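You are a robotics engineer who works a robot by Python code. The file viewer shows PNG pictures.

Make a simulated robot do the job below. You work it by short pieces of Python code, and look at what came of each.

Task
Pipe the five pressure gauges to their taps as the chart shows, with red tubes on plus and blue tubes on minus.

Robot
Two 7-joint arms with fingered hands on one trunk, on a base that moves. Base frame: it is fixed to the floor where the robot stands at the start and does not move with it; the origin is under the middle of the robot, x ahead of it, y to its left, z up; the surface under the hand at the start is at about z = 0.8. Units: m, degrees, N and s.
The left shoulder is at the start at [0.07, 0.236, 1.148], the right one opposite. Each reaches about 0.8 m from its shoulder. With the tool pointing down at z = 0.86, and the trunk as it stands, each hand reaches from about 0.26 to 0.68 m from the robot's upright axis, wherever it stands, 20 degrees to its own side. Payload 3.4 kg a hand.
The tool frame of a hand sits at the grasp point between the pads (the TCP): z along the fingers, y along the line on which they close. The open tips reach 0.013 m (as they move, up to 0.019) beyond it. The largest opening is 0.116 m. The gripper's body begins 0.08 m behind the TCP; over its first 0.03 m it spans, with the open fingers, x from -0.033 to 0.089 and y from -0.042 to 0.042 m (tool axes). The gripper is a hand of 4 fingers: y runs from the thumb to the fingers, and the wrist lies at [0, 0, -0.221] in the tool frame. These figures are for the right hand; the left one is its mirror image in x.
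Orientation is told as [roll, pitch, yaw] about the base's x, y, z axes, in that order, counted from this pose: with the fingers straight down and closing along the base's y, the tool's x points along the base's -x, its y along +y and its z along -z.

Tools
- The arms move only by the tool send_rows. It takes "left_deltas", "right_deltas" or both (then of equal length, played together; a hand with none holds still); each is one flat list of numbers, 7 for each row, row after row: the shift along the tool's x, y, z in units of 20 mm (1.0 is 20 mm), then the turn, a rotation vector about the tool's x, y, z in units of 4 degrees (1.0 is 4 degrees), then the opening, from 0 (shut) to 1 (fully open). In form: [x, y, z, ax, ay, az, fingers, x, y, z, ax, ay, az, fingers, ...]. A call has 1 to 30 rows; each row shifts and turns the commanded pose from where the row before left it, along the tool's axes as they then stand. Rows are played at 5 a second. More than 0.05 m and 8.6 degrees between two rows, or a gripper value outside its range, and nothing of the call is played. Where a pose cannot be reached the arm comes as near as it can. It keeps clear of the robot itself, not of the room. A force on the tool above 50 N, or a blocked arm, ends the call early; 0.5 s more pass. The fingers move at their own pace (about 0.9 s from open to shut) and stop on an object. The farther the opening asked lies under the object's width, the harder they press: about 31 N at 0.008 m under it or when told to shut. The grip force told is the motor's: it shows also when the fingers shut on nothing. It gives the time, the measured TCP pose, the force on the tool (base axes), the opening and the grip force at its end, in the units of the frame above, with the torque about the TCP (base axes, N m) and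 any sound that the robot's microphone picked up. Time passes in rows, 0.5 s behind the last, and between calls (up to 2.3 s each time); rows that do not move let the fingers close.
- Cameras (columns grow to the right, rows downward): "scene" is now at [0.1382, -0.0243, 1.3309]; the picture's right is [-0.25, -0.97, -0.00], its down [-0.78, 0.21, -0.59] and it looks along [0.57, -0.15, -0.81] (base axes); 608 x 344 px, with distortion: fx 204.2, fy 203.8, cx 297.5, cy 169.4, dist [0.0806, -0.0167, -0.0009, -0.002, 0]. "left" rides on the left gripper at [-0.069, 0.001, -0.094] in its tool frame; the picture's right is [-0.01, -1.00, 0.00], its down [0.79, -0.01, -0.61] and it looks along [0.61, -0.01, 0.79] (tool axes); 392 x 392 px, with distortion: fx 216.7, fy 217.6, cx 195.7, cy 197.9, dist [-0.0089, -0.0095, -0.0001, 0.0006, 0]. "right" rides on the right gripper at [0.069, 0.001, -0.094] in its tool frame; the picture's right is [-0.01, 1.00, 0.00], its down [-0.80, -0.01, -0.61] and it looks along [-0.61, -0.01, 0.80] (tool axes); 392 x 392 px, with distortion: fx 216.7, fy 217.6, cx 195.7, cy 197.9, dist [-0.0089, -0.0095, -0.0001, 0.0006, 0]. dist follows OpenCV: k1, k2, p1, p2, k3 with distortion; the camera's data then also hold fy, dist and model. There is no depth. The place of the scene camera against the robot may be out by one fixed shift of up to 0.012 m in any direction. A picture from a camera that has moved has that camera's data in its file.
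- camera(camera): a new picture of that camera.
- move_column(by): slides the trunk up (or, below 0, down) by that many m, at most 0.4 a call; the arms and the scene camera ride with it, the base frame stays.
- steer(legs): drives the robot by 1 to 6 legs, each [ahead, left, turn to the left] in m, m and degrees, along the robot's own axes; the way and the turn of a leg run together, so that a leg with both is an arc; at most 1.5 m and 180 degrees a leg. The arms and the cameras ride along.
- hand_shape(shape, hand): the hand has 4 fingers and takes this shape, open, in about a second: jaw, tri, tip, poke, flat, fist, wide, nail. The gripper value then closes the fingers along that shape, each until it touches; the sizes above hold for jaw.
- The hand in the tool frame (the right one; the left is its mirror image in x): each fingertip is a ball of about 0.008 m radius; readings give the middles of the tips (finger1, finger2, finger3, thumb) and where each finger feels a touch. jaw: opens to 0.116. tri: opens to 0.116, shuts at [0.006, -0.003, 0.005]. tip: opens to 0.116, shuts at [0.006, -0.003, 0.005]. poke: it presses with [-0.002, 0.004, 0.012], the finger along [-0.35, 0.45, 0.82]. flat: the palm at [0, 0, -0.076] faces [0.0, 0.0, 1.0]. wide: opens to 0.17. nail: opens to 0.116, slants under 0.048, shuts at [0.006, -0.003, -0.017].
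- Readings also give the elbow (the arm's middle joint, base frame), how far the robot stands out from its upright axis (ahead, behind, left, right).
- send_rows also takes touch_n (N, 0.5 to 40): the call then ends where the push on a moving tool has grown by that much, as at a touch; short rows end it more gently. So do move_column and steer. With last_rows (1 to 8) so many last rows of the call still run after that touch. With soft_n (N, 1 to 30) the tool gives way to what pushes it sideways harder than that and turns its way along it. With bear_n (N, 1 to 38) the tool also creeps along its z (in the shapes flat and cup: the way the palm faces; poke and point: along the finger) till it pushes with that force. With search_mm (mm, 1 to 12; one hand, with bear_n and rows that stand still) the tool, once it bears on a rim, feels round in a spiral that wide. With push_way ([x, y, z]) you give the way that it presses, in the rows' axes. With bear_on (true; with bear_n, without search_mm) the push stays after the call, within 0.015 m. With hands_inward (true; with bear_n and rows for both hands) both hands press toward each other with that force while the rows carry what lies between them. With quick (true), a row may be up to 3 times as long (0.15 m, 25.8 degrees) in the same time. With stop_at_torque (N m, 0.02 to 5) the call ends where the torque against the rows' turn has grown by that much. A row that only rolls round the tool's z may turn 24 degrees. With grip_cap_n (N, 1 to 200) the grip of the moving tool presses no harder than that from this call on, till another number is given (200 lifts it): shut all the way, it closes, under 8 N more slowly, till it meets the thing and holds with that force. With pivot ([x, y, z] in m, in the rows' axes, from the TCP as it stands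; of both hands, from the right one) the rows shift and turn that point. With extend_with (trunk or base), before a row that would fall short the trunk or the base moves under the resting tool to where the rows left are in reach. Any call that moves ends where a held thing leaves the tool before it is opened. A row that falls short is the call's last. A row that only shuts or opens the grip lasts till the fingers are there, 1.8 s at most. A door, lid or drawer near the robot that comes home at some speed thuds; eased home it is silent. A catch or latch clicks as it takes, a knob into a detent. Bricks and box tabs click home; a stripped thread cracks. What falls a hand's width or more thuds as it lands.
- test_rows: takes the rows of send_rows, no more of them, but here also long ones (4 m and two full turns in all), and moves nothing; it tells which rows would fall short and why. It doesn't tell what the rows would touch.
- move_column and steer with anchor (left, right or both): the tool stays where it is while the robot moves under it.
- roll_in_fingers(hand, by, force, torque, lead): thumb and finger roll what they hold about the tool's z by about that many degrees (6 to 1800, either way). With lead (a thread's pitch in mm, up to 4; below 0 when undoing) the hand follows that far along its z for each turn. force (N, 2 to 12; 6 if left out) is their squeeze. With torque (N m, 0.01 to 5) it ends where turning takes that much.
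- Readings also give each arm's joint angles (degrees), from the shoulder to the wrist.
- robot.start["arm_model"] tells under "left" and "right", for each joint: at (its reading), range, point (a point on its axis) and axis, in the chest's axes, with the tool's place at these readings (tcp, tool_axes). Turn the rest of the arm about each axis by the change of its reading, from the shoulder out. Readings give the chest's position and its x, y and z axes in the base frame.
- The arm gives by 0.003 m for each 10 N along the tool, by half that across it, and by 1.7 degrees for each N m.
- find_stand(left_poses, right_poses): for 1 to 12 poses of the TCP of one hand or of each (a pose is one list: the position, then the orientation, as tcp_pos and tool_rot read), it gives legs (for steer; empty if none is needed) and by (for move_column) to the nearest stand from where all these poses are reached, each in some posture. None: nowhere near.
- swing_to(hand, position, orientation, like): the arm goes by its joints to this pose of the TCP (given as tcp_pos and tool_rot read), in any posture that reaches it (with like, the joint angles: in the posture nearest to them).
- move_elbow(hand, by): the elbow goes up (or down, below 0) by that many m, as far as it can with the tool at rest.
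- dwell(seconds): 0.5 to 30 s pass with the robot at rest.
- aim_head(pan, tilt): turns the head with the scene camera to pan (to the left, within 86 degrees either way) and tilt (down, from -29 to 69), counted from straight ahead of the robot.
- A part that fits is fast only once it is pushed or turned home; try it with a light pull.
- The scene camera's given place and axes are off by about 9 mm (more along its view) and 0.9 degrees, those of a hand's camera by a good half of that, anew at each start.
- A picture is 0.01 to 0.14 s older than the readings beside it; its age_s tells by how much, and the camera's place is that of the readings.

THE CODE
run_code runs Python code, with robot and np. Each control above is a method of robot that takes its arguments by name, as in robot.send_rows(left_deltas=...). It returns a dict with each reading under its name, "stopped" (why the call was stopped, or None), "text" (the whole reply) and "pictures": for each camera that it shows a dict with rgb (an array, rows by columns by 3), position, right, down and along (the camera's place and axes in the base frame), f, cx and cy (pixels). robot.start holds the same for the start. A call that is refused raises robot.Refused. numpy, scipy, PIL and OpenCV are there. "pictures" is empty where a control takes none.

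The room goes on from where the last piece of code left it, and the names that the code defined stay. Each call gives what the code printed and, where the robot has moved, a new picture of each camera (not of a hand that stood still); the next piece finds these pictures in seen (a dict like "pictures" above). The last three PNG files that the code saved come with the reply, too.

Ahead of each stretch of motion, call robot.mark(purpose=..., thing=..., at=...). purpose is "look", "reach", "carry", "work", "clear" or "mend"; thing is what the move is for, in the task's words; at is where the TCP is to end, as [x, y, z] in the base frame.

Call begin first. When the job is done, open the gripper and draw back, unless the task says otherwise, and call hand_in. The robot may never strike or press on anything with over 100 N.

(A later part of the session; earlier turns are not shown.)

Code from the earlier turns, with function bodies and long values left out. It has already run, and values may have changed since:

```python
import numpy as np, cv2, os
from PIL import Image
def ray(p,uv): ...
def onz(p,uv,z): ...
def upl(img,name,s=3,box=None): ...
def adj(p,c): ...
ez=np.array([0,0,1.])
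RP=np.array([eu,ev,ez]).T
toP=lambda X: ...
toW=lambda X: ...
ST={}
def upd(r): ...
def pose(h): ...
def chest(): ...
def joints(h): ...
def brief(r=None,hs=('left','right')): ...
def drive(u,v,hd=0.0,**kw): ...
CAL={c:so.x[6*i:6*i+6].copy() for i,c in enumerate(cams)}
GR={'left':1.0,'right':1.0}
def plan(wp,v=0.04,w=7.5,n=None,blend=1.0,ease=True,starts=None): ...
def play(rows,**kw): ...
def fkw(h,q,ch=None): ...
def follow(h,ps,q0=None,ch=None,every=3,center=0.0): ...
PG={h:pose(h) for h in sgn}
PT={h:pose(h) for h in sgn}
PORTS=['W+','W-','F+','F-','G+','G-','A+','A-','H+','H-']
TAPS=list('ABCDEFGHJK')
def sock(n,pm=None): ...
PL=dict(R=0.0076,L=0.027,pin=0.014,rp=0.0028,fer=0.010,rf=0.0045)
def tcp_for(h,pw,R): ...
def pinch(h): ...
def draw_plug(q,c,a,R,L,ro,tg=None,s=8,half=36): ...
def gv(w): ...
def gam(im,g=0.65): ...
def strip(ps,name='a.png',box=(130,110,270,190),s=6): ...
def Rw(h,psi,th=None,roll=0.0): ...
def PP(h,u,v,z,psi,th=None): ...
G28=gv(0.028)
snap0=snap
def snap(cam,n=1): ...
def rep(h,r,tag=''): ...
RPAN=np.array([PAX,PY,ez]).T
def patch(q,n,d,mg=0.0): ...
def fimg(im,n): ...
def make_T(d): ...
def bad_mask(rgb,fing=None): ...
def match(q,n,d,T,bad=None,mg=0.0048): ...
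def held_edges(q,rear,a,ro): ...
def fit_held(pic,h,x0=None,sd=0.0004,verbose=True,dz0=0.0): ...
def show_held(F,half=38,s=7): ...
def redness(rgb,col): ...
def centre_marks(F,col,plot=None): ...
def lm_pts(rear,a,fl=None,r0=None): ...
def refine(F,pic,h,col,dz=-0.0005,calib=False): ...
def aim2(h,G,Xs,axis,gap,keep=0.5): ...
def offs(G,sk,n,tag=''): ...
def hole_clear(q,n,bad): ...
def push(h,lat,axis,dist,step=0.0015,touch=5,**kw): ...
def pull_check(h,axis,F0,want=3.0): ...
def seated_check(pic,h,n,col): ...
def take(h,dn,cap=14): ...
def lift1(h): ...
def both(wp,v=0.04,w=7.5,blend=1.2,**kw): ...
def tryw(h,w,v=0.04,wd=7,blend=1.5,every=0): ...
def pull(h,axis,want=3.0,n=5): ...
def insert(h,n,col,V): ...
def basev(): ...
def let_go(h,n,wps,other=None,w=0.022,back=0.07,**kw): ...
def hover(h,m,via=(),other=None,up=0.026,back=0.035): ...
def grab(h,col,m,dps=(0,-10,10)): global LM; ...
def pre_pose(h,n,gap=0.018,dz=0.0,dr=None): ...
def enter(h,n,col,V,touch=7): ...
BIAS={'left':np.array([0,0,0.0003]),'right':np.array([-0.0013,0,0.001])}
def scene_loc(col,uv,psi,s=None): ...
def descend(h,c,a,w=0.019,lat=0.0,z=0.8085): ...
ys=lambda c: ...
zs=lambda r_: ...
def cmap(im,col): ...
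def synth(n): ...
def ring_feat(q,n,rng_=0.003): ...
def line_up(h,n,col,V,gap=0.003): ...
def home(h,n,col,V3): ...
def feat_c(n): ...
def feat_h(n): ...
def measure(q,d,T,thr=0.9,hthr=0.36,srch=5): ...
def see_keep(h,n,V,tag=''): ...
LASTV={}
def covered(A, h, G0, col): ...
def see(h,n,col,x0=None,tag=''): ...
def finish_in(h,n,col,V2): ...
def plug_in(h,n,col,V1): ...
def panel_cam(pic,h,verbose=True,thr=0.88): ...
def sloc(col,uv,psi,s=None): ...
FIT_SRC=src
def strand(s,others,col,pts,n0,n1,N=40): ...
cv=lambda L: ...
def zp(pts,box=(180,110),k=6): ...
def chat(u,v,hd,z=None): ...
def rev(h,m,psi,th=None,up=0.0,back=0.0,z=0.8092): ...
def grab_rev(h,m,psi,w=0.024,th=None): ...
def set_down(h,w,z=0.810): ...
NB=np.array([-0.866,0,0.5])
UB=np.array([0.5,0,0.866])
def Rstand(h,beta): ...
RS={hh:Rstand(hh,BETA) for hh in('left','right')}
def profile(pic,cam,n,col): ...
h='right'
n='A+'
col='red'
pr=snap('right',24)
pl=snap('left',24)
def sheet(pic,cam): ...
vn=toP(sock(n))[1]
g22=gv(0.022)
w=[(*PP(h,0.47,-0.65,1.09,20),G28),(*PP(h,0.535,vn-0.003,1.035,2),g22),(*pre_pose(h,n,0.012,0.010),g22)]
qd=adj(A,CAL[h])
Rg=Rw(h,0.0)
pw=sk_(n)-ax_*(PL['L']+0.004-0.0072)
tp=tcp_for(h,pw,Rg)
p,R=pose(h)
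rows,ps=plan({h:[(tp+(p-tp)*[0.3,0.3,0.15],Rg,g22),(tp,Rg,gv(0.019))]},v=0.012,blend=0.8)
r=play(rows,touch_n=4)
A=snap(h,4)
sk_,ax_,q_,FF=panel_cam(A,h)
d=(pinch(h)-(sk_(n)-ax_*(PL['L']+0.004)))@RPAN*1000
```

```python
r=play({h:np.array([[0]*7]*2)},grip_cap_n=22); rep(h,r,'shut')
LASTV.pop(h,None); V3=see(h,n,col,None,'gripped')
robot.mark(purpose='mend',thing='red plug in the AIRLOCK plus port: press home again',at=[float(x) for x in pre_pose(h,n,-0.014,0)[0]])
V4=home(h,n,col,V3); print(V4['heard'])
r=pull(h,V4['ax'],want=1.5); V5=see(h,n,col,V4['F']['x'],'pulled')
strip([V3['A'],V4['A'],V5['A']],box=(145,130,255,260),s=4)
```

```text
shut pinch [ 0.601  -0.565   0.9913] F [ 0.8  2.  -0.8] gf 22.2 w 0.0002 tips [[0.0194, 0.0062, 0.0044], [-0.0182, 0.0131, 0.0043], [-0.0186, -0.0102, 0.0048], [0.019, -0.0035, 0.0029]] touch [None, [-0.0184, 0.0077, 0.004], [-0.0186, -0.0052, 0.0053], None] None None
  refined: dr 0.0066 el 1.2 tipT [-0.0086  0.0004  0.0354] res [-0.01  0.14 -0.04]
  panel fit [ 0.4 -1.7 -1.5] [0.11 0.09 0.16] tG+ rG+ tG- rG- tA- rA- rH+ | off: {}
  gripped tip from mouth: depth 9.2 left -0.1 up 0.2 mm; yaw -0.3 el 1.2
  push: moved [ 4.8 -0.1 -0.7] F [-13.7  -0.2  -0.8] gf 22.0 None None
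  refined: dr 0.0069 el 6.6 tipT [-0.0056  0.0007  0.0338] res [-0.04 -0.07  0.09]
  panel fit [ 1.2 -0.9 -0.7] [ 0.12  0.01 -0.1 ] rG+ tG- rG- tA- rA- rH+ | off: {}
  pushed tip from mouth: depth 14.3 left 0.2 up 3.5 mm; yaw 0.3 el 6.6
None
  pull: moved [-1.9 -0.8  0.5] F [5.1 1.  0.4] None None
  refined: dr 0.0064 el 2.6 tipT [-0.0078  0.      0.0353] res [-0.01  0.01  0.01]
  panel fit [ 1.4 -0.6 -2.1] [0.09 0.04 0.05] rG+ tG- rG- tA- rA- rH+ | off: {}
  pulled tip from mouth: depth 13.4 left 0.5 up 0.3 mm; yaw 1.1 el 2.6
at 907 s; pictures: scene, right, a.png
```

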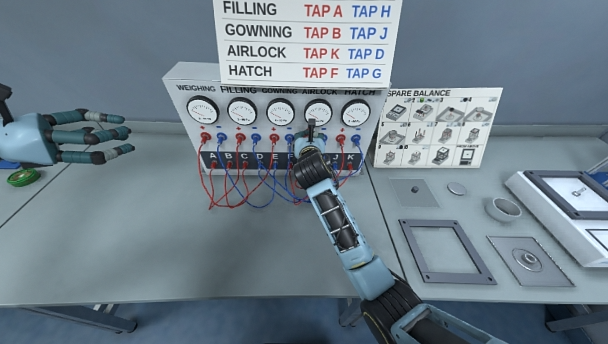

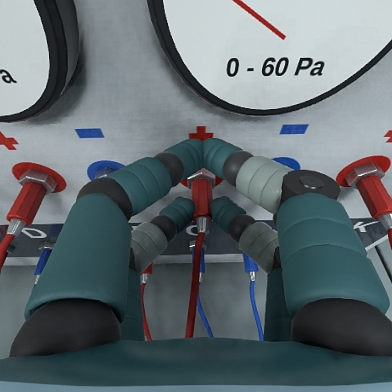

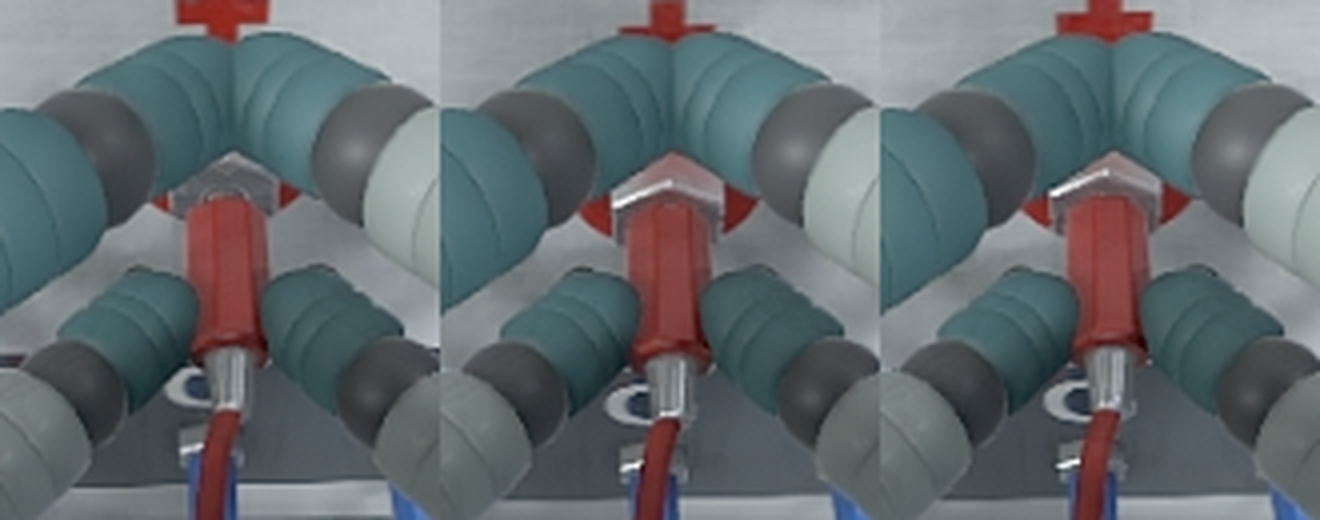

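```python
r=push(h,np.zeros(3),V5['ax'],0.0125,touch=26); print(r['text'][:600])
V6=see(h,n,col,V5['F']['x'],'pushed')
strip([V6['A']],box=(145,130,255,260),s=4)
```

```text
push: moved [ 1.7  1.1 -0.5] F [-16.9  -1.2  -0.5] gf 22.5 None None
time_s: 909.0
left_tcp_pos: [0.3993, -0.2235, 1.1518]
left_tool_rot: [0.0, -72.0, -55.2]
left_contact_force: [-0.8, -0.5, 0.6]
left_wrist_torque: [0.0, -0.01, -0.04]
left_grip_width: 0.0277
left_finger_force: 0.2
left_shape: tip
left_fingertips: [[-0.019, 0.0215, 0.0049], [0.0194, 0.0221, 0.005], [0.0184, -0.0215, 0.0048], [-0.0193, -0.022, 0.0043]]
left_joint angles: [-11.3, 56.7, 39.7, 114.8, 114.8, -69.2, 49.4]
left_elbow: [0.0214, -0.0438, 1.0561]
right_tcp_pos: [0.5544, -0.6167, 1.0101]
right_tool_rot: [0.6, 71.1, 175.2]
right_contact_force: [-16.9, 0.3, -0.5]
right_wrist_torque: [0.01, 0
  refined: dr 0.0078 el 3.9 tipT [-0.0073  0.0007  0.0337] res [-0.02 -0.11  0.07]
  panel fit [ 1.7 -1.3 -0.8] [ 0.12 -0.06  0.02] rG+ tG- rG- tA- rA- rH+ | off: {}
  pushed tip from mouth: depth 14.0 left 0.4 up 1.9 mm; yaw 1.1 el 3.9
at 909 s; pictures: scene, left, a.png
```

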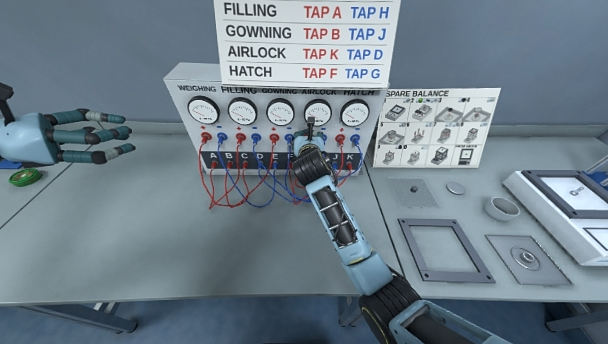

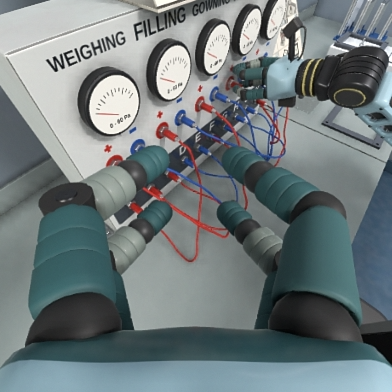

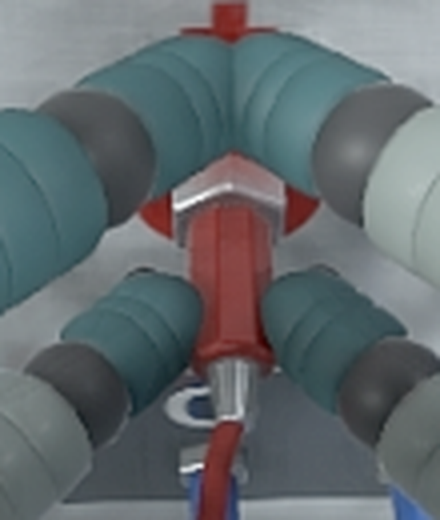

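```python
robot.mark(purpose='work',thing='red tube plug in AIRLOCK plus port (light pull check)',at=[float(x) for x in pose(h)[0]])
brief()
r=pull(h,V6['ax'],want=1.5)
V7=see(h,n,col,V6['F']['x'])
brief()
```

```text
left P [ 0.4177 -0.1869  1.1518] rotP [ -0.  -72.  -50.1] F [-0.8 -0.6  0.6] w 0.0277 gf 0.2 q [-11.  57.  40. 115. 115. -69.  49.]
  right P [ 0.6073 -0.5647  1.0101] rotP [   0.6   71.1 -179.7] F [-16.9  -1.2  -0.5] w 0.0004 gf 22.5 q [ 24.  -7. -28.  95. -30. -57. 123.]
  chest [-0.0434 -0.515   1.1933] hdg -0.38
  pull: moved [-0.7  0.  -1.6] F [5.7 0.  0.3] None None
  refined: dr 0.0064 el 2.9 tipT [-0.0078  0.0004  0.0353] res [-0.02  0.16 -0.03]
  panel fit [ 0.3 -1.4 -0.3] [0.09 0.03 0.15] rG+ tG- rG- tA- rA- rH+ | off: {}
   tip from mouth: depth 13.4 left 0.5 up 0.2 mm; yaw 0.7 el 2.9
  left P [ 0.4223 -0.1865  1.1492] rotP [ -0.5 -71.9 -49.7] F [0.5 0.2 0.7] w 0.0277 gf 0.2 q [-12.  56.  40. 115. 115. -69.  50.]
  right P [ 0.6066 -0.5646  1.0085] rotP [   0.6   72.  -179.8] F [5.7 0.  0.3] w 0.0006 gf 22.3 q [ 22.  -6. -29.  97. -31. -56. 123.]
  chest [-0.0381 -0.5139  1.1936] hdg -0.37
at 911 s; pictures: scene, left
```

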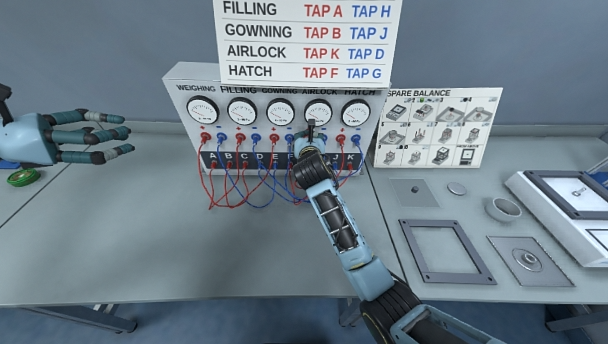

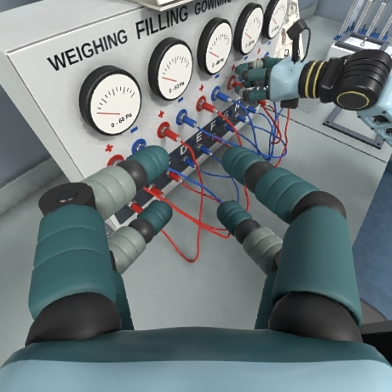

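```python
r=let_go('right','A+',[(*PP('right',0.485,-0.60,1.06,15),G28),(*PP('right',0.42,basev()-0.33,1.13,50),G28)],back=0.075)
brief(r)
pl=snap('left',24); pr=snap('right',24)
from PIL import Image
Image.fromarray(sheet(pl,'left')).save('sl.png'); Image.fromarray(sheet(pr,'right')).save('sr.png')
```

```text
t 915.7 stopped: None {"right joints allow a turn about the tool's z of": [120.0, -220.0]}
  left P [ 0.4211 -0.1888  1.1501] rotP [ -0.3 -71.8 -49.9] F [ 0.5  0.3 -0.5] w 0.0277 gf 0.0 q [-11.  57.  40. 115. 115. -69.  49.]
  right P [ 0.4203 -0.8433  1.1481] rotP [  -0.5   72.1 -130.3] F [-0.3  0.7  0.6] w 0.0269 gf 0.1 q [ 11.  38.  36. 114.  98. -90.  55.]
  chest [-0.0395 -0.5161  1.1934] hdg -0.38
at 916 s; pictures: scene, right, sl.png, sr.png
```

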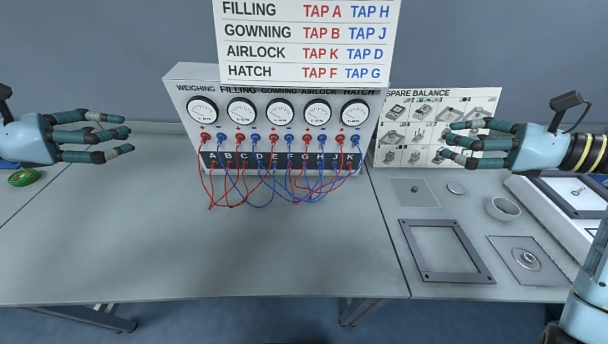

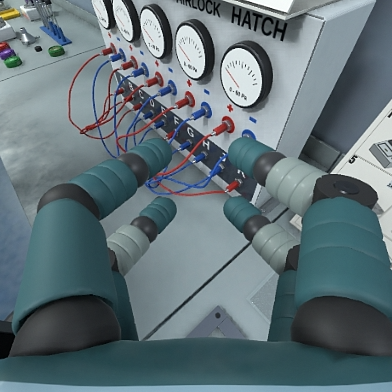

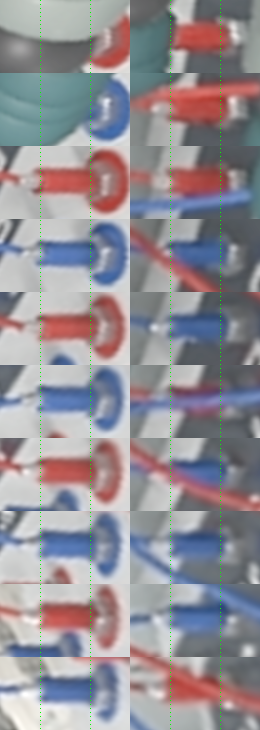

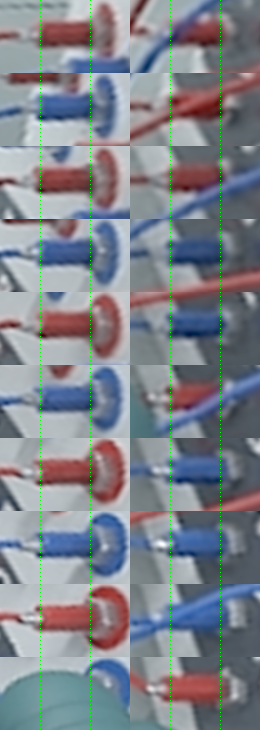

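```python
for k in ['PT','PG','RS']:
    v=globals()[k]
    for hh in v:
        x=v[hh]
        if k=='RS': print(k,hh,(RP.T@x).round(3).tolist())
        else: print(k,hh,toP(x[0]).round(4),(RP.T@x[1]).round(3).tolist())
print('UB',UB,'NB',NB)
p0=robot.start['pictures']['scene']
Image.fromarray(upl(p0['rgb'],2) if False else np.array(Image.fromarray(p0['rgb']).resize((1216,688),Image.LANCZOS))).save('s0.png')
ps=snap('scene',16)
Image.fromarray(np.array(Image.fromarray(ps['rgb'].astype(np.uint8)).resize((1216,688),Image.LANCZOS))).save('s1.png')
import os
print(sorted(os.listdir('.'))[:200])
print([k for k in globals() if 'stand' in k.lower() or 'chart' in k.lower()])
```

```text
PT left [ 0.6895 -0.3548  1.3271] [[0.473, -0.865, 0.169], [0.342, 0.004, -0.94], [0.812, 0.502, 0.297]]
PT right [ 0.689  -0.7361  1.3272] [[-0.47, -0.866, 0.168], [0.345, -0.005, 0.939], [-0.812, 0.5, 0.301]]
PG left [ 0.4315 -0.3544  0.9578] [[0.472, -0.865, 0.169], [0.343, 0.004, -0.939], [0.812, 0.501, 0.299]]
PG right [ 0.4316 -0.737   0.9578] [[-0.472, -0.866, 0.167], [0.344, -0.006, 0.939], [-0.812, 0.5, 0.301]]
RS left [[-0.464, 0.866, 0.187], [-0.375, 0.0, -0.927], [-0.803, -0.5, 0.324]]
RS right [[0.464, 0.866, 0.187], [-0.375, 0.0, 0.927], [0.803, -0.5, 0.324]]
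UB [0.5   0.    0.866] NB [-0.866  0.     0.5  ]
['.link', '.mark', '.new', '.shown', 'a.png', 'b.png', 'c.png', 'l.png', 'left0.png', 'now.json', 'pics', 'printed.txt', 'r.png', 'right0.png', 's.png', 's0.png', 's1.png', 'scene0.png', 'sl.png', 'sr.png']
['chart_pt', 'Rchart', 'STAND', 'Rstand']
at 916 s; pictures: s0.png, s1.png
```

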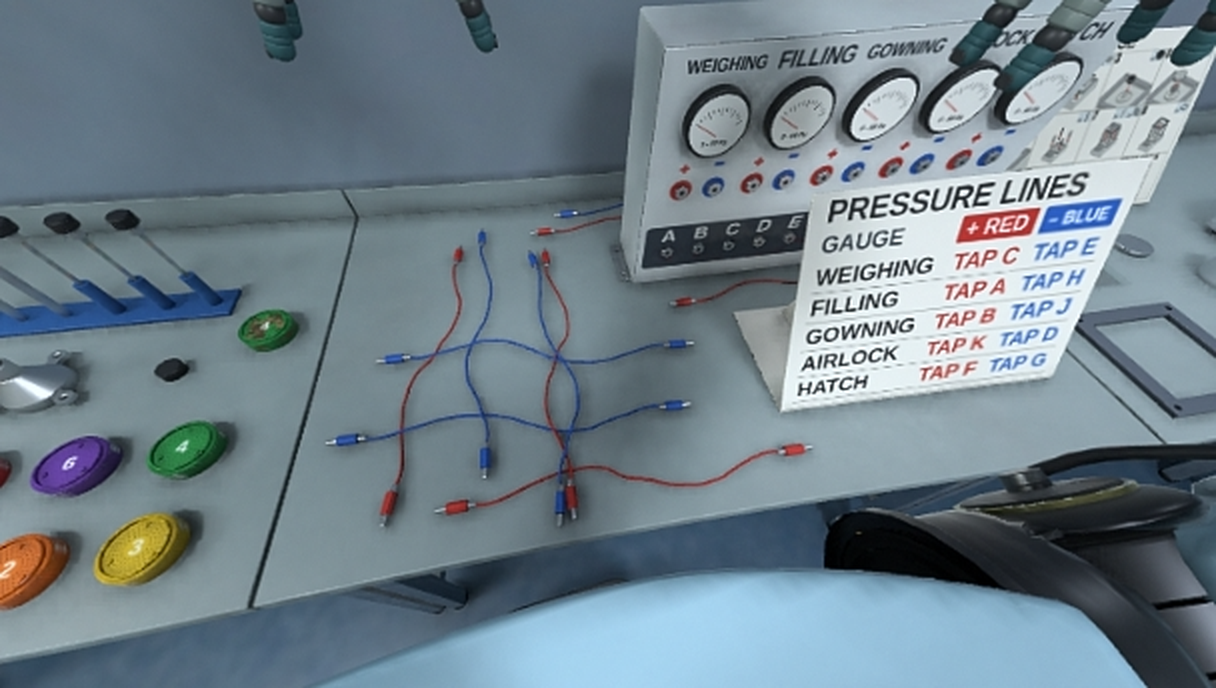

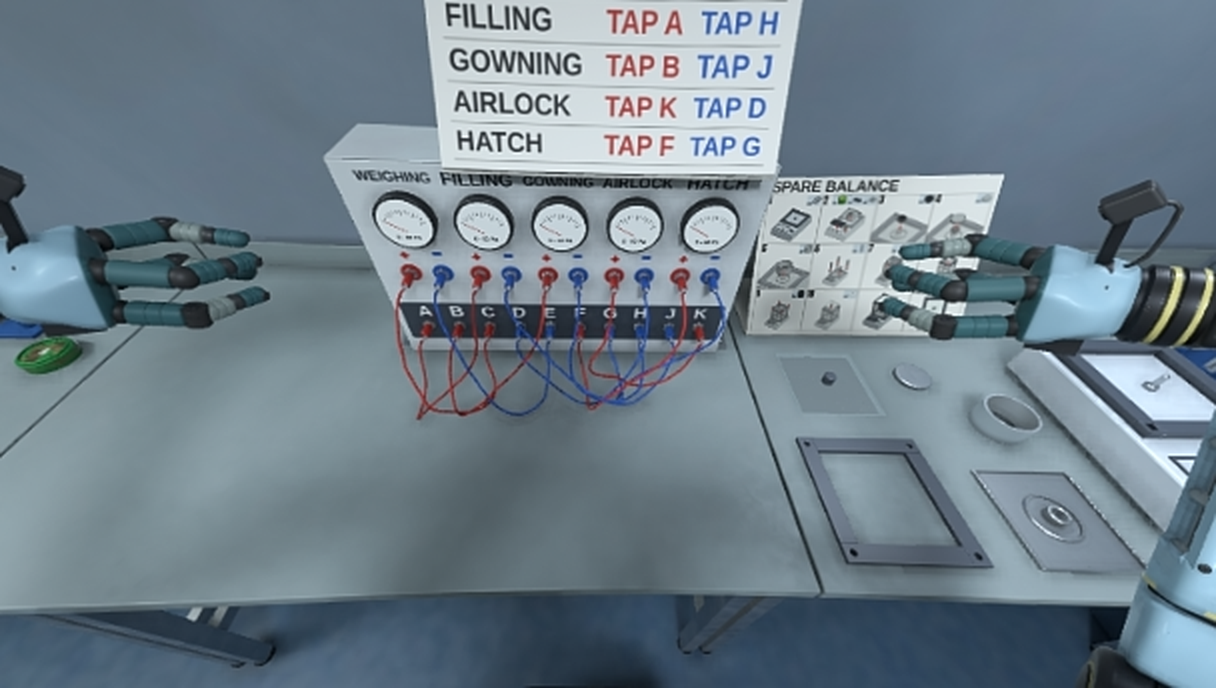

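```python
def boxd(p,lo,hi): return np.linalg.norm(np.maximum(np.maximum(lo-p,p-hi),0))
PLO=np.array([0.612,-0.79,0.8]);PHI=np.array([0.80,-0.175,1.175])
def clear_arm(h,q,ch):
    p,R,pt=fkw(h,q,ch); el,wr=toP(pt[3]),toP(pt[5]); t=toP(p-R[:,2]*0.08)
    d1=min(boxd(el+(wr-el)*s,PLO,PHI) for s in np.linspace(0,1,15))
    d2=min(boxd(wr+(t-wr)*s,PLO,PHI) for s in np.linspace(0,1,8))
    return d1,d2,el,wr
def simpath(h,start,wps,q0,ch,lab=''):
    rows,ps=plan({h:wps},starts={h:start},blend=1.2)
    o=follow(h,ps[h],q0=q0,ch=ch,every=0,center=0.05)
    cl=[clear_arm(h,x[0],ch) for x in o]
    print(lab,h,len(o),'rows maxe %.3f %.1f'%(max(x[1] for x in o),max(x[2] for x in o)),'fore clr %.3f hand clr %.3f'%(min(c[0] for c in cl),min(c[1] for c in cl)),'q',o[-1][0].round(0),'el',cl[-1][2].round(2),'wr',cl[-1][3].round(2))
    return o[-1][0]
print({h:[ (j['range']) for j in robot.start['arm_model'][h]['joints']] if 'joints' in robot.start['arm_model'][h] else robot.start['arm_model'][h].keys() for h in ('left','right')})
G3=0.3
for bu,zc,bu2 in [(0.06,1.195,-0.03),(0.06,1.255,-0.03),(0.03,1.255,0.03),(0.0,1.255,0.0),(0.02,1.255,-0.03)]:
    print('--- base',bu,'z',zc,'then',bu2)
    ch,_=chat(bu,-0.545,0,zc); c0,_=chest()
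    for h in ('left','right'):
        p,R=pose(h); p=p+ch[0]-c0; pt=PT[h][0]; Rr=RS[h]
        q=simpath(h,(p,R,1),[(pt-Rr[:,2]*0.10+toW([-0.08,0,-0.01]),Rr,G3),(pt-Rr[:,2]*0.07,Rr,G3),(pt,Rr,G3)],joints(h),ch,'in')
        p1=pt+toW([-0.26,0,0.015])
        q=simpath(h,(pt,Rr,0),[(pt+ez*0.015,Rr,0),(p1,Rr,0)],q,ch,'back')
        ch2,_=chat(bu2,-0.545,0,zc); p1=p1+ch2[0]-ch[0]
        p2=PG[h][0]+toW([-0.092,0,0.002]); p3=PG[h][0]+toW([-0.02,0,0.0])
        q=simpath(h,(p1,Rr,0),[(p2,Rr,0)],q,ch2,'down')
        q=simpath(h,(p2,Rr,0),[(p3,Rr,0),(p3-Rr[:,2]*0.08,Rr,0)],q,ch2,'slide')
```

```text
{'left': dict_keys(['at', 'range', 'point', 'axis', 'slides', 'tcp', 'tool_axes', 'ax', 'pt', 'rg', 'q0', 'R']), 'right': dict_keys(['at', 'range', 'point', 'axis', 'slides', 'tcp', 'tool_axes', 'ax', 'pt', 'rg', 'q0', 'R'])}
--- base 0.06 z 1.195 then -0.03
in left 14 rows maxe 0.000 0.0 fore clr 0.057 hand clr 0.080 q [ 69.  15.   8.  50. 107. -86.  62.] el [ 0.38 -0.23  1.13] wr [ 0.65 -0.15  1.26]
back left 9 rows maxe 0.000 0.0 fore clr 0.063 hand clr 0.090 q [ 27.  28.  23. 126. 122. -69.  99.] el [ 0.26 -0.17  1.  ] wr [ 0.39 -0.15  1.27]
down left 12 rows maxe 0.000 0.0 fore clr 0.315 hand clr 0.287 q [-13.  18.  13.  95. 129. -91.  28.] el [ 0.   -0.22  0.94] wr [ 0.3  -0.15  0.89]
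slide left 5 rows maxe 0.000 0.0 fore clr 0.254 hand clr 0.222 q [   6.   23.   14.   65.  128. -104.   24.] el [ 0.09 -0.19  0.95] wr [ 0.36 -0.07  0.86]
in right 14 rows maxe 0.000 0.0 fore clr 0.139 hand clr 0.126 q [ 69.  15.   8.  50. 107. -87.  62.] el [ 0.38 -0.85  1.13] wr [ 0.65 -0.94  1.26]
back right 9 rows maxe 0.000 0.0 fore clr 0.142 hand clr 0.132 q [ 26.  28.  24. 126. 123. -69.  99.] el [ 0.26 -0.92  1.  ] wr [ 0.39 -0.94  1.27]
down right 12 rows maxe 0.000 0.0 fore clr 0.349 hand clr 0.288 q [-13.  18.  14.  94. 129. -92.  28.] el [ 0.01 -0.87  0.94] wr [ 0.3  -0.94  0.89]
slide right 5 rows maxe 0.000 0.0 fore clr 0.305 hand clr 0.227 q [   6.   23.   15.   64.  128. -105.   24.] el [ 0.09 -0.89  0.95] wr [ 0.36 -1.02  0.86]
--- base 0.06 z 1.255 then -0.03
in left 14 rows maxe 0.000 0.0 fore clr 0.064 hand clr 0.080 q [ 62.  15.   8.  52. 109. -87.  57.] el [ 0.37 -0.23  1.15] wr [ 0.65 -0.15  1.26]
back left 9 rows maxe 0.000 0.0 fore clr 0.069 hand clr 0.090 q [ 14.  24.  26. 128. 125. -72.  89.] el [ 0.21 -0.18  1.02] wr [ 0.39 -0.15  1.27]
down left 12 rows maxe 0.000 0.0 fore clr 0.315 hand clr 0.287 q [-10.  18.   9.  81. 128. -96.  17.] el [ 0.02 -0.22  1.  ] wr [ 0.3  -0.15  0.89]
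slide left 5 rows maxe 0.000 0.0 fore clr 0.254 hand clr 0.222 q [  14.   22.   11.   43.  121. -111.   10.] el [ 0.13 -0.2   1.02] wr [ 0.36 -0.07  0.86]
in right 14 rows maxe 0.000 0.0 fore clr 0.143 hand clr 0.126 q [ 62.  15.   9.  52. 109. -88.  57.] el [ 0.37 -0.85  1.16] wr [ 0.65 -0.94  1.26]
back right 9 rows maxe 0.000 0.0 fore clr 0.146 hand clr 0.132 q [ 14.  24.  27. 128. 126. -72.  89.] el [ 0.21 -0.9   1.02] wr [ 0.39 -0.94  1.27]
down right 12 rows maxe 0.000 0.0 fore clr 0.349 hand clr 0.288 q [-10.  18.  10.  80. 128. -96.  17.] el [ 0.02 -0.87  1.  ] wr [ 0.3  -0.94  0.89]
slide right 5 rows maxe 0.000 0.0 fore clr 0.305 hand clr 0.227 q [  15.   22.   11.   41.  121. -112.   10.] el [ 0.13 -0.89  1.02] wr [ 0.36 -1.02  0.86]
--- base 0.03 z 1.255 then 0.03
in left 14 rows maxe 0.000 0.0 fore clr 0.075 hand clr 0.080 q [ 75.  12.  15.  29.  99. -92.  47.] el [ 0.36 -0.24  1.21] wr [ 0.65 -0.15  1.26]
back left 9 rows maxe 0.000 0.0 fore clr 0.079 hand clr 0.090 q [ 19.  24.  22. 122. 123. -72.  87.] el [ 0.2  -0.19  1.03] wr [ 0.39 -0.15  1.27]
down left 12 rows maxe 0.000 0.0 fore clr 0.241 hand clr 0.225 q [-23.  18.  12.  91. 130. -96.  15.] el [ 0.02 -0.22  1.01] wr [ 0.3  -0.15  0.89]
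slide left 5 rows maxe 0.000 0.0 fore clr 0.254 hand clr 0.222 q [  -3.   23.   13.   61.  129. -108.   12.] el [ 0.11 -0.19  1.01] wr [ 0.36 -0.07  0.86]
in right 14 rows maxe 0.000 0.0 fore clr 0.149 hand clr 0.126 q [ 75.  13.  16.  28.  98. -93.  47.] el [ 0.36 -0.85  1.21] wr [ 0.65 -0.94  1.26]
back right 9 rows maxe 0.000 0.0 fore clr 0.151 hand clr 0.132 q [ 19.  24.  22. 122. 124. -73.  86.] el [ 0.2  -0.9   1.03] wr [ 0.39 -0.94  1.27]
down right 12 rows maxe 0.000 0.0 fore clr 0.284 hand clr 0.226 q [-22.  19.  12.  90. 131. -96.  15.] el [ 0.03 -0.87  1.01] wr [ 0.3  -0.94  0.89]
slide right 5 rows maxe 0.000 0.0 fore clr 0.305 hand clr 0.227 q [  -2.   24.   13.   60.  129. -109.   12.] el [ 0.12 -0.9   1.01] wr [ 0.36 -1.02  0.86]
--- base 0.0 z 1.255 then 0.0
in left 14 rows maxe 0.027 0.9 fore clr 0.078 hand clr 0.080 q [ 77.  13.  12.  25. 101. -91.  45.] el [ 0.33 -0.24  1.22] wr [ 0.62 -0.15  1.25]
back left 9 rows maxe 0.017 0.6 fore clr 0.085 hand clr 0.088 q [ 24.  24.  18. 115. 121. -73.  84.] el [ 0.19 -0.19  1.04] wr [ 0.39 -0.15  1.27]
down left 12 rows maxe 0.000 0.0 fore clr 0.241 hand clr 0.225 q [-16.  18.  11.  86. 129. -96.  16.] el [ 0.02 -0.22  1.  ] wr [ 0.3  -0.15  0.89]
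slide left 5 rows maxe 0.000 0.0 fore clr 0.254 hand clr 0.222 q [   5.   23.   12.   54.  126. -109.   12.] el [ 0.12 -0.2   1.01] wr [ 0.36 -0.07  0.86]
in right 14 rows maxe 0.028 0.9 fore clr 0.155 hand clr 0.125 q [ 76.  14.  11.  25. 103. -91.  45.] el [ 0.33 -0.85  1.22] wr [ 0.62 -0.94  1.25]
back right 9 rows maxe 0.018 0.6 fore clr 0.159 hand clr 0.131 q [ 24.  24.  19. 115. 122. -73.  84.] el [ 0.19 -0.9   1.04] wr [ 0.39 -0.94  1.27]
down right 12 rows maxe 0.000 0.0 fore clr 0.284 hand clr 0.226 q [-16.  18.  11.  85. 129. -96.  16.] el [ 0.02 -0.87  1.  ] wr [ 0.3  -0.94  0.89]
slide right 5 rows maxe 0.000 0.0 fore clr 0.305 hand clr 0.227 q [   6.   23.   12.   52.  126. -110.   12.] el [ 0.12 -0.89  1.01] wr [ 0.36 -1.02  0.86]
--- base 0.02 z 1.255 then -0.03
in left 14 rows maxe 0.006 0.3 fore clr 0.080 hand clr 0.080 q [ 84.  14.  22.  11.  88. -94.  39.] el [ 0.35 -0.23  1.25] wr [ 0.65 -0.15  1.26]
back left 9 rows maxe 0.000 0.0 fore clr 0.083 hand clr 0.090 q [ 21.  24.  20. 120. 123. -72.  86.] el [ 0.2  -0.19  1.03] wr [ 0.39 -0.15  1.27]
down left 12 rows maxe 0.000 0.0 fore clr 0.284 hand clr 0.261 q [-10.  18.   9.  81. 128. -96.  17.] el [ 0.02 -0.22  1.  ] wr [ 0.3  -0.15  0.89]
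slide left 5 rows maxe 0.000 0.0 fore clr 0.254 hand clr 0.222 q [  14.   22.   11.   43.  121. -111.   10.] el [ 0.13 -0.2   1.02] wr [ 0.36 -0.07  0.86]
in right 14 rows maxe 0.007 0.4 fore clr 0.158 hand clr 0.126 q [ 84.  14.  22.  11.  89. -94.  39.] el [ 0.35 -0.86  1.26] wr [ 0.64 -0.94  1.26]
back right 9 rows maxe 0.000 0.0 fore clr 0.155 hand clr 0.132 q [ 20.  24.  21. 119. 123. -73.  86.] el [ 0.2  -0.9   1.03] wr [ 0.39 -0.94  1.27]
down right 12 rows maxe 0.000 0.0 fore clr 0.321 hand clr 0.262 q [-10.  18.  10.  80. 128. -96.  17.] el [ 0.02 -0.87  1.  ] wr [ 0.3  -0.94  0.89]
slide right 5 rows maxe 0.000 0.0 fore clr 0.305 hand clr 0.227 q [  15.   22.   11.   41.  121. -112.   10.] el [ 0.13 -0.89  1.02] wr [ 0.36 -1.02  0.86]
at 916 s; pictures: none, as the robot has not moved
```

```python
ch,_=chat(0.05,-0.545,0); c0,_=chest()
for h in ('left','right'):
    p,R=pose(h); p=p+ch[0]-c0; pt=PT[h][0]; Rr=RS[h]
    q=simpath(h,(p,R,1),[(pt-Rr[:,2]*0.10+toW([-0.08,0,-0.01]),Rr,G3),(pt-Rr[:,2]*0.07,Rr,G3),(pt,Rr,G3)],joints(h),ch,'in')
    p1=pt+toW([-0.26,0,0.015])
    p2=PG[h][0]+toW([-0.092,0,0.002]); p3=PG[h][0]+toW([-0.02,0,0.0])
    q=simpath(h,(pt,Rr,0),[(pt+ez*0.015,Rr,0),(p1,Rr,0),(p2+ez*0.2,Rr,0),(p2,Rr,0)],q,ch,'back+down')
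    q=simpath(h,(p2,Rr,0),[(p3,Rr,0)],q,ch,'slide')
print({k:v for k,v in ST.items() if 'out' in k or 'stands' in k})
```

```text
in left 14 rows maxe 0.000 0.0 fore clr 0.061 hand clr 0.080 q [ 73.  14.   9.  44. 105. -87.  60.] el [ 0.38 -0.24  1.14] wr [ 0.65 -0.15  1.26]
back+down left 19 rows maxe 0.000 0.0 fore clr 0.066 hand clr 0.090 q [-30.  17.  18. 107. 132. -93.  25.] el [ 0.01 -0.22  0.96] wr [ 0.3  -0.15  0.89]
slide left 2 rows maxe 0.000 0.0 fore clr 0.243 hand clr 0.215 q [-15.  19.  13.  96. 130. -91.  27.] el [ 0.08 -0.21  0.94] wr [ 0.37 -0.15  0.89]
in right 14 rows maxe 0.000 0.0 fore clr 0.140 hand clr 0.126 q [ 73.  14.  10.  43. 105. -88.  60.] el [ 0.38 -0.85  1.14] wr [ 0.65 -0.94  1.26]
back+down right 19 rows maxe 0.000 0.0 fore clr 0.143 hand clr 0.132 q [-30.  17.  19. 107. 132. -94.  25.] el [ 0.01 -0.87  0.96] wr [ 0.3  -0.94  0.89]
slide right 2 rows maxe 0.000 0.0 fore clr 0.286 hand clr 0.216 q [-15.  19.  14.  96. 130. -91.  27.] el [ 0.08 -0.87  0.94] wr [ 0.37 -0.94  0.89]
{'stands out': [0.498, 0.263, 0.556, 0.543], "left joints allow a turn about the tool's z of": [220.0, -130.0], "right joints allow a turn about the tool's z of": [120.0, -220.0]}
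at 916 s; pictures: none, as the robot has not moved
```

```python
pre={h:PT[h][0]-RS[h][:,2]*0.07 for h in ('left','right')}
robot.mark(purpose='reach',thing='chart stand (to put it back on the bench)',at=[float(x) for x in PT['left'][0]])
for h in ('left','right'):
    r=upd(robot.hand_shape(shape='jaw',hand=h)); GR[h]=1.0
r=upd(robot.aim_head(pan=0,tilt=30))
r=drive(0.05,-0.545); brief(r)
if not r['stopped']:
    wp={h:[(PT[h][0]-RS[h][:,2]*0.10+toW([-0.08,0,-0.01]),RS[h],0.4),(pre[h],RS[h],0.35)] for h in ('left','right')}
    r=both(wp,v=0.035); brief(r)
```

```text
t 920.5 stopped: None {}
  left P [ 0.5093 -0.2172  1.1497] rotP [ -0.3 -71.9 -50. ] F [0.3 0.1 0.4] w 0.1156 gf 0.0 q [-11.  57.  40. 115. 115. -69.  49.]
  right P [ 0.5087 -0.8731  1.1503] rotP [  -0.3   72.2 -130.2] F [ 0.2  0.1 -0.9] w 0.1157 gf 0.1 q [ 11.  38.  36. 114.  98. -90.  55.]
  chest [ 0.0479 -0.5444  1.1931] hdg -0.37
t 924.4 stopped: None {"left joints allow a turn about the tool's z of": [230.0, -120.0], "right joints allow a turn about the tool's z of": [120.0, -230.0]}
  left P [ 0.6789 -0.2885  1.3021] rotP [-123.   -53.6   39.1] F [0.5 0.3 0.8] w 0.041 gf 0.1 q [ 72.  32. -17.  40. 136. -86.  53.]
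  right P [ 0.6769 -0.8007  1.3048] rotP [-122.5   53.5  141.5] F [ 0.   0.  -0.4] w 0.0402 gf 0.0 q [ 72.  24.   3.  39. 116. -92.  57.]
  chest [ 0.0519 -0.5449  1.1958] hdg -0.37
at 924 s; pictures: scene, right, left
```

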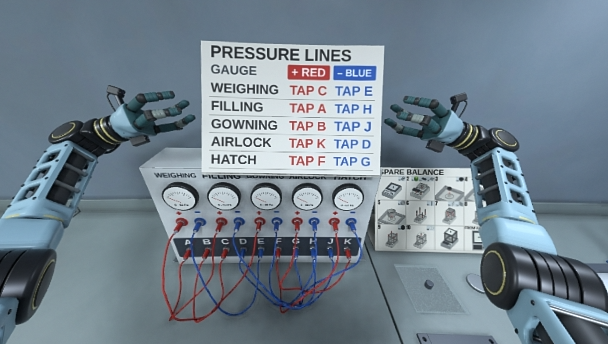

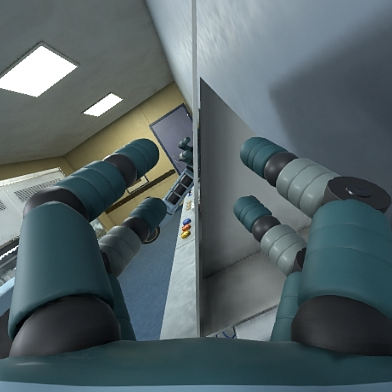

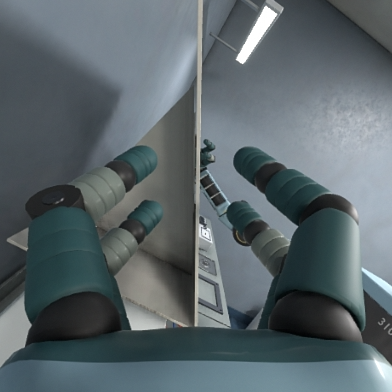

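```python
pl=snap0('left',16); pr=snap0('right',16)
def big(p,s=3): return np.array(Image.fromarray(np.clip(p['rgb'],0,255).astype(np.uint8)).resize((p['rgb'].shape[1]*s,p['rgb'].shape[0]*s),Image.LANCZOS))
Image.fromarray(gam(big(pl))).save('l.png'); Image.fromarray(gam(big(pr))).save('r.png')
```

```text
at 924 s; pictures: l.png, r.png
```

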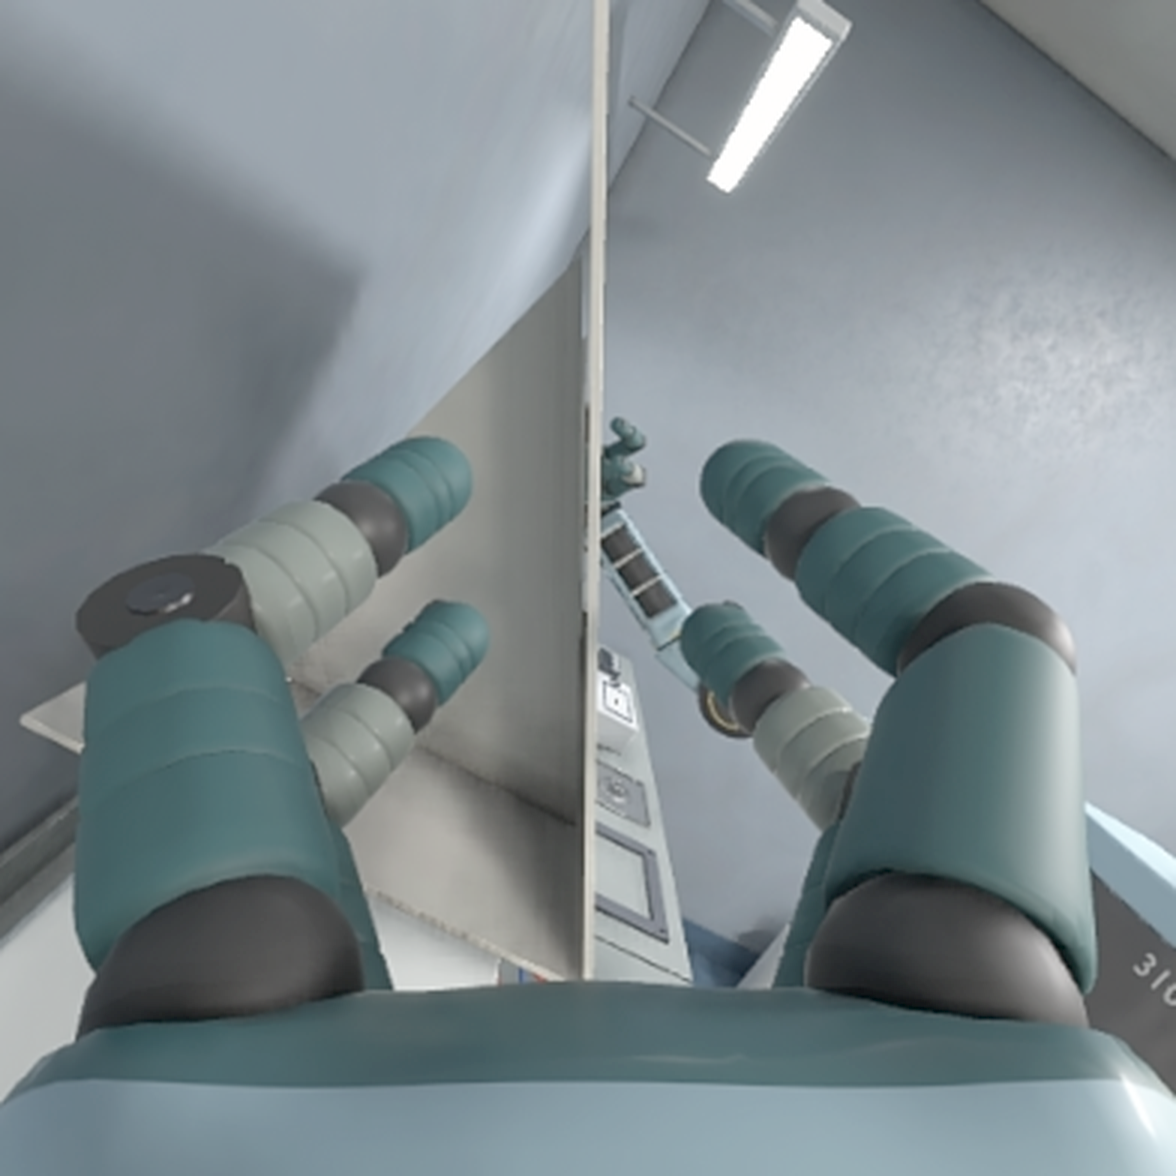

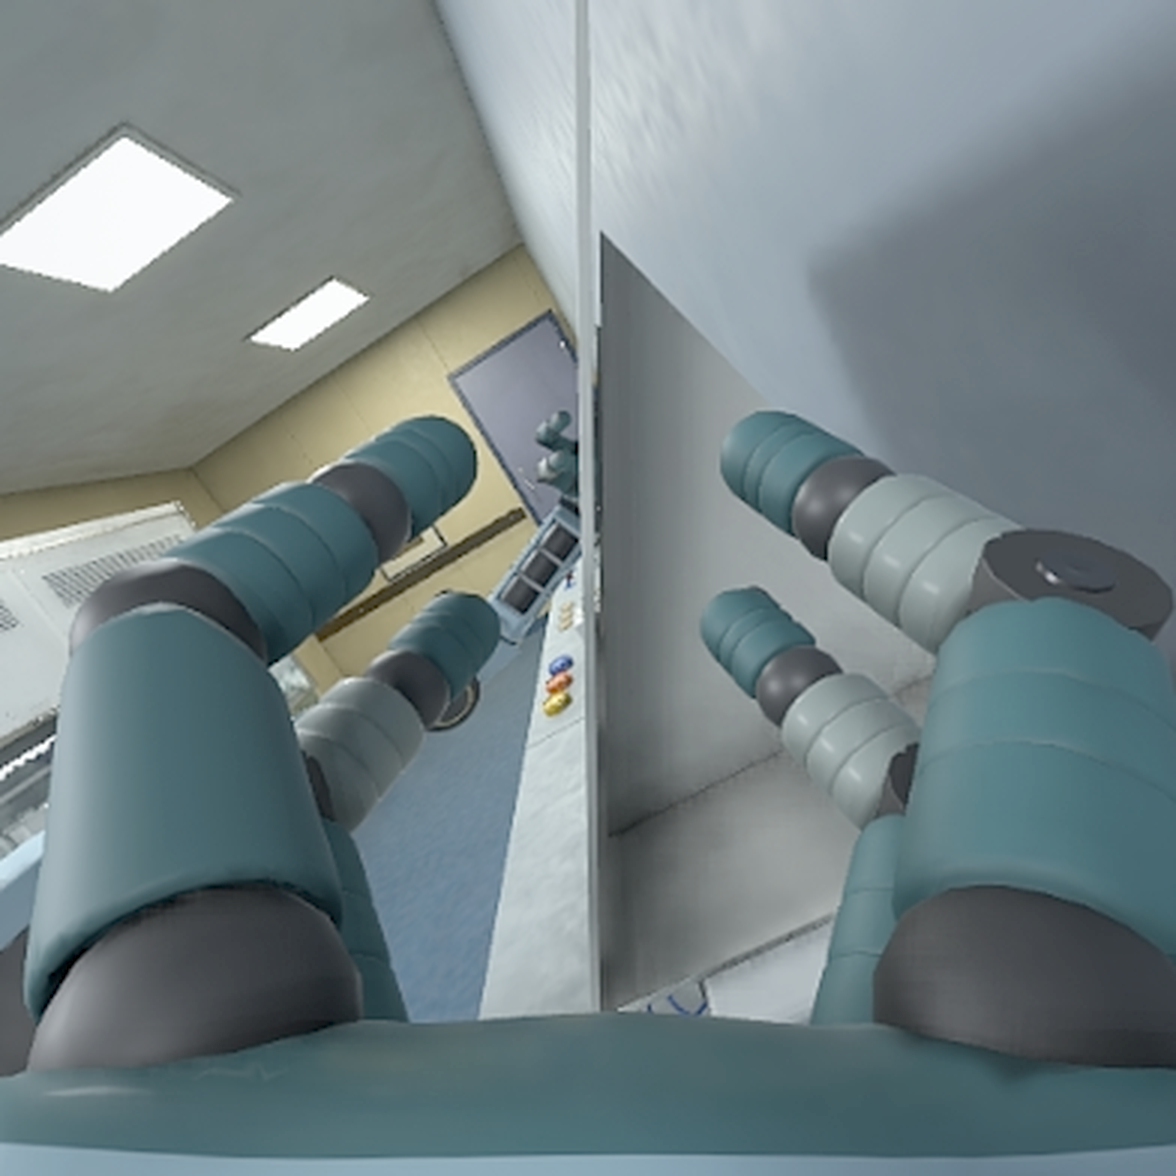

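```python
def onv(p,uv,v):
    o,d=ray(p,uv); oP,dP=toP(o),toP(o+d)-toP(o); return oP+dP*(v-oP[1])/dP[1]
for nm,p,pts in [('L',pl,[(578,825),(425,752),(292,680),(22,718),(370,890),(580,980)]),('R',pr,[(610,835),(780,750),(930,680),(620,1010),(830,915)])]:
    for uv in pts:
        print(nm,uv,toP(onz(p,(np.array(uv)+0.5)/3-0.5,1.173)).round(3))
vl=toP(onz(pl,np.array([425,752])/3,1.173))[1]; vr=toP(onz(pr,np.array([780,750])/3,1.173))[1]
for uv in [(580,255),(500,340),(410,432)]: print('L top',onv(pl,np.array(uv)/3,vl).round(3))
for uv in [(601,232),(700,337),(768,405)]: print('R top',onv(pr,np.array(uv)/3,vr).round(3))
```

```text
L (578, 825) [ 0.605 -0.429  1.173]
L (425, 752) [ 0.681 -0.425  1.173]
L (292, 680) [ 0.745 -0.427  1.173]
L (22, 718) [ 0.791 -0.343  1.173]
L (370, 890) [ 0.678 -0.342  1.173]
L (580, 980) [ 0.603 -0.346  1.173]
R (610, 835) [ 0.61  -0.673  1.173]
R (780, 750) [ 0.692 -0.674  1.173]
R (930, 680) [ 0.757 -0.678  1.173]
R (620, 1010) [ 0.611 -0.759  1.173]
R (830, 915) [ 0.681 -0.76   1.173]
L top [ 0.721 -0.425  1.374]
L top [ 0.732 -0.425  1.335]
L top [ 0.746 -0.425  1.289]
R top [ 0.725 -0.675  1.376]
R top [ 0.738 -0.675  1.331]
R top [ 0.749 -0.675  1.298]
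at 924 s; pictures: none, as the robot has not moved
```

```python
robot.mark(purpose='reach',thing='chart stand (to put it back on the bench)',at=[float(x) for x in PT['left'][0]])
wp={h:[(PT[h][0]+toW(NB*0.001),RS[h],0.25)] for h in ('left','right')}
r=both(wp,v=0.02); brief(r)
rows={h:np.array([[0]*6+[0.0]]*3) for h in ('left','right')}
r=play(rows,grip_cap_n=25); brief(r)
print(r['text'])
```

```text
t 925.9 stopped: None {"left joints allow a turn about the tool's z of": [230.0, -120.0], "right joints allow a turn about the tool's z of": [120.0, -230.0]}
  left P [ 0.6884 -0.3549  1.3283] rotP [-123.   -53.6   39.1] F [-0.4 -0.3 -0.2] w 0.0293 gf 0.0 q [ 72.  27. -18.  49. 133. -77.  57.]
  right P [ 0.687  -0.7355  1.3257] rotP [-123.1   53.2  141. ] F [-0.3 -0.1  0.4] w 0.0302 gf 0.2 q [ 70.  17.   2.  48. 113. -84.  60.]
  chest [ 0.052  -0.5449  1.1958] hdg -0.37
t 928.3 stopped: None {'left_mean force': [0.0, -0.81, -0.09], 'left_touch': [[-0.0186, 0.0022, 0.0046], [0.0192, 0.002, 0.0035], [0.0192, -0.0009, 0.0034], [-0.0193, -0.0013, 0.0047]], 'right_mean force': [-0.17, 0.7, 0.05], 'right_touch': [[0.0183, 0.0, 0.0039], [-0.0184, -0.0001, 0.0036], [-0.0196, -0.0025, 0.0046], [0.0195, -0.0034, 0.0026]], "left joints allow a turn about the tool's z of": [230.0, -120.0], "right joints allow a turn about the tool's z of": [120.0, -230.0]}
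  left P [ 0.6874 -0.357   1.329 ] rotP [-123.   -53.6   39.1] F [ 0.2 -1.8  0.1] w 0.0 gf 24.8 q [ 71.  27. -18.  49. 133. -76.  57.]
  right P [ 0.6874 -0.7351  1.3256] rotP [-123.    53.3  141. ] F [-0.3  3.3 -0.1] w 0.0023 gf 25.0 q [ 70.  17.   2.  48. 113. -84.  60.]
  chest [ 0.0522 -0.545   1.1958] hdg -0.37
time_s: 928.3
left_tcp_pos: [0.6527, -0.417, 1.329]
left_tool_rot: [-123.0, -53.6, 34.0]
left_contact_force: [0.0, -1.8, 0.1]
left_mean force: [0.0, -0.81, -0.09]
left_wrist_torque: [-0.03, -0.01, 0.02]
left_grip_width: 0.0
left_finger_force: 24.8
left_shape: jaw
left_fingertips: [[-0.0198, 0.0069, 0.0039], [0.0192, 0.0075, 0.0047], [0.0186, -0.0059, 0.0044], [-0.0193, -0.0066, 0.004]]
left_touch: [[-0.0186, 0.0022, 0.0046], [0.0192, 0.002, 0.0035], [0.0192, -0.0009, 0.0034], [-0.0193, -0.0013, 0.0047]]
left_joint angles: [71.4, 27.4, -17.7, 49.1, 133.3, -76.5, 56.6]
left_elbow: [0.3433, -0.2255, 1.1428]
right_tcp_pos: [0.6189, -0.7936, 1.3256]
right_tool_rot: [-123.0, 53.3, 135.9]
right_contact_force: [0.0, 3.3, -0.1]
right_mean force: [-0.17, 0.7, 0.05]
right_wrist_torque: [-0.09, -0.05, 0.01]
right_grip_width: 0.0023
right_finger_force: 25.0
right_shape: jaw
right_fingertips: [[0.0188, 0.0051, 0.0048], [-0.0195, 0.0053, 0.0041], [-0.0195, -0.0068, 0.0038], [0.0191, -0.0063, 0.0034]]
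right_touch: [[0.0183, 0.0, 0.0039], [-0.0184, -0.0001, 0.0036], [-0.0196, -0.0025, 0.0046], [0.0195, -0.0034, 0.0026]]
right_joint angles: [70.5, 17.3, 1.9, 47.5, 113.0, -84.1, 60.3]
right_elbow: [0.2916, -0.894, 1.1319]
left joints allow a turn about the tool's z of: [230.0, -120.0]
right joints allow a turn about the tool's z of: [120.0, -230.0]
trunk travel left (down, up): [-0.7, 0.24]
robot x, y, heading: [-0.0004, -0.5455, -5.3]
stands out: [0.689, 0.263, 0.45, 0.442]
chest position: [0.0033, -0.5475, 1.1958]
chest axes: [[0.9954, -0.0959, -0.0039], [0.0959, 0.9954, -0.0001], [0.0039, -0.0003, 1.0]]
head pan, tilt: [0.0, 30.1]
at 928 s; pictures: scene, right, left
```

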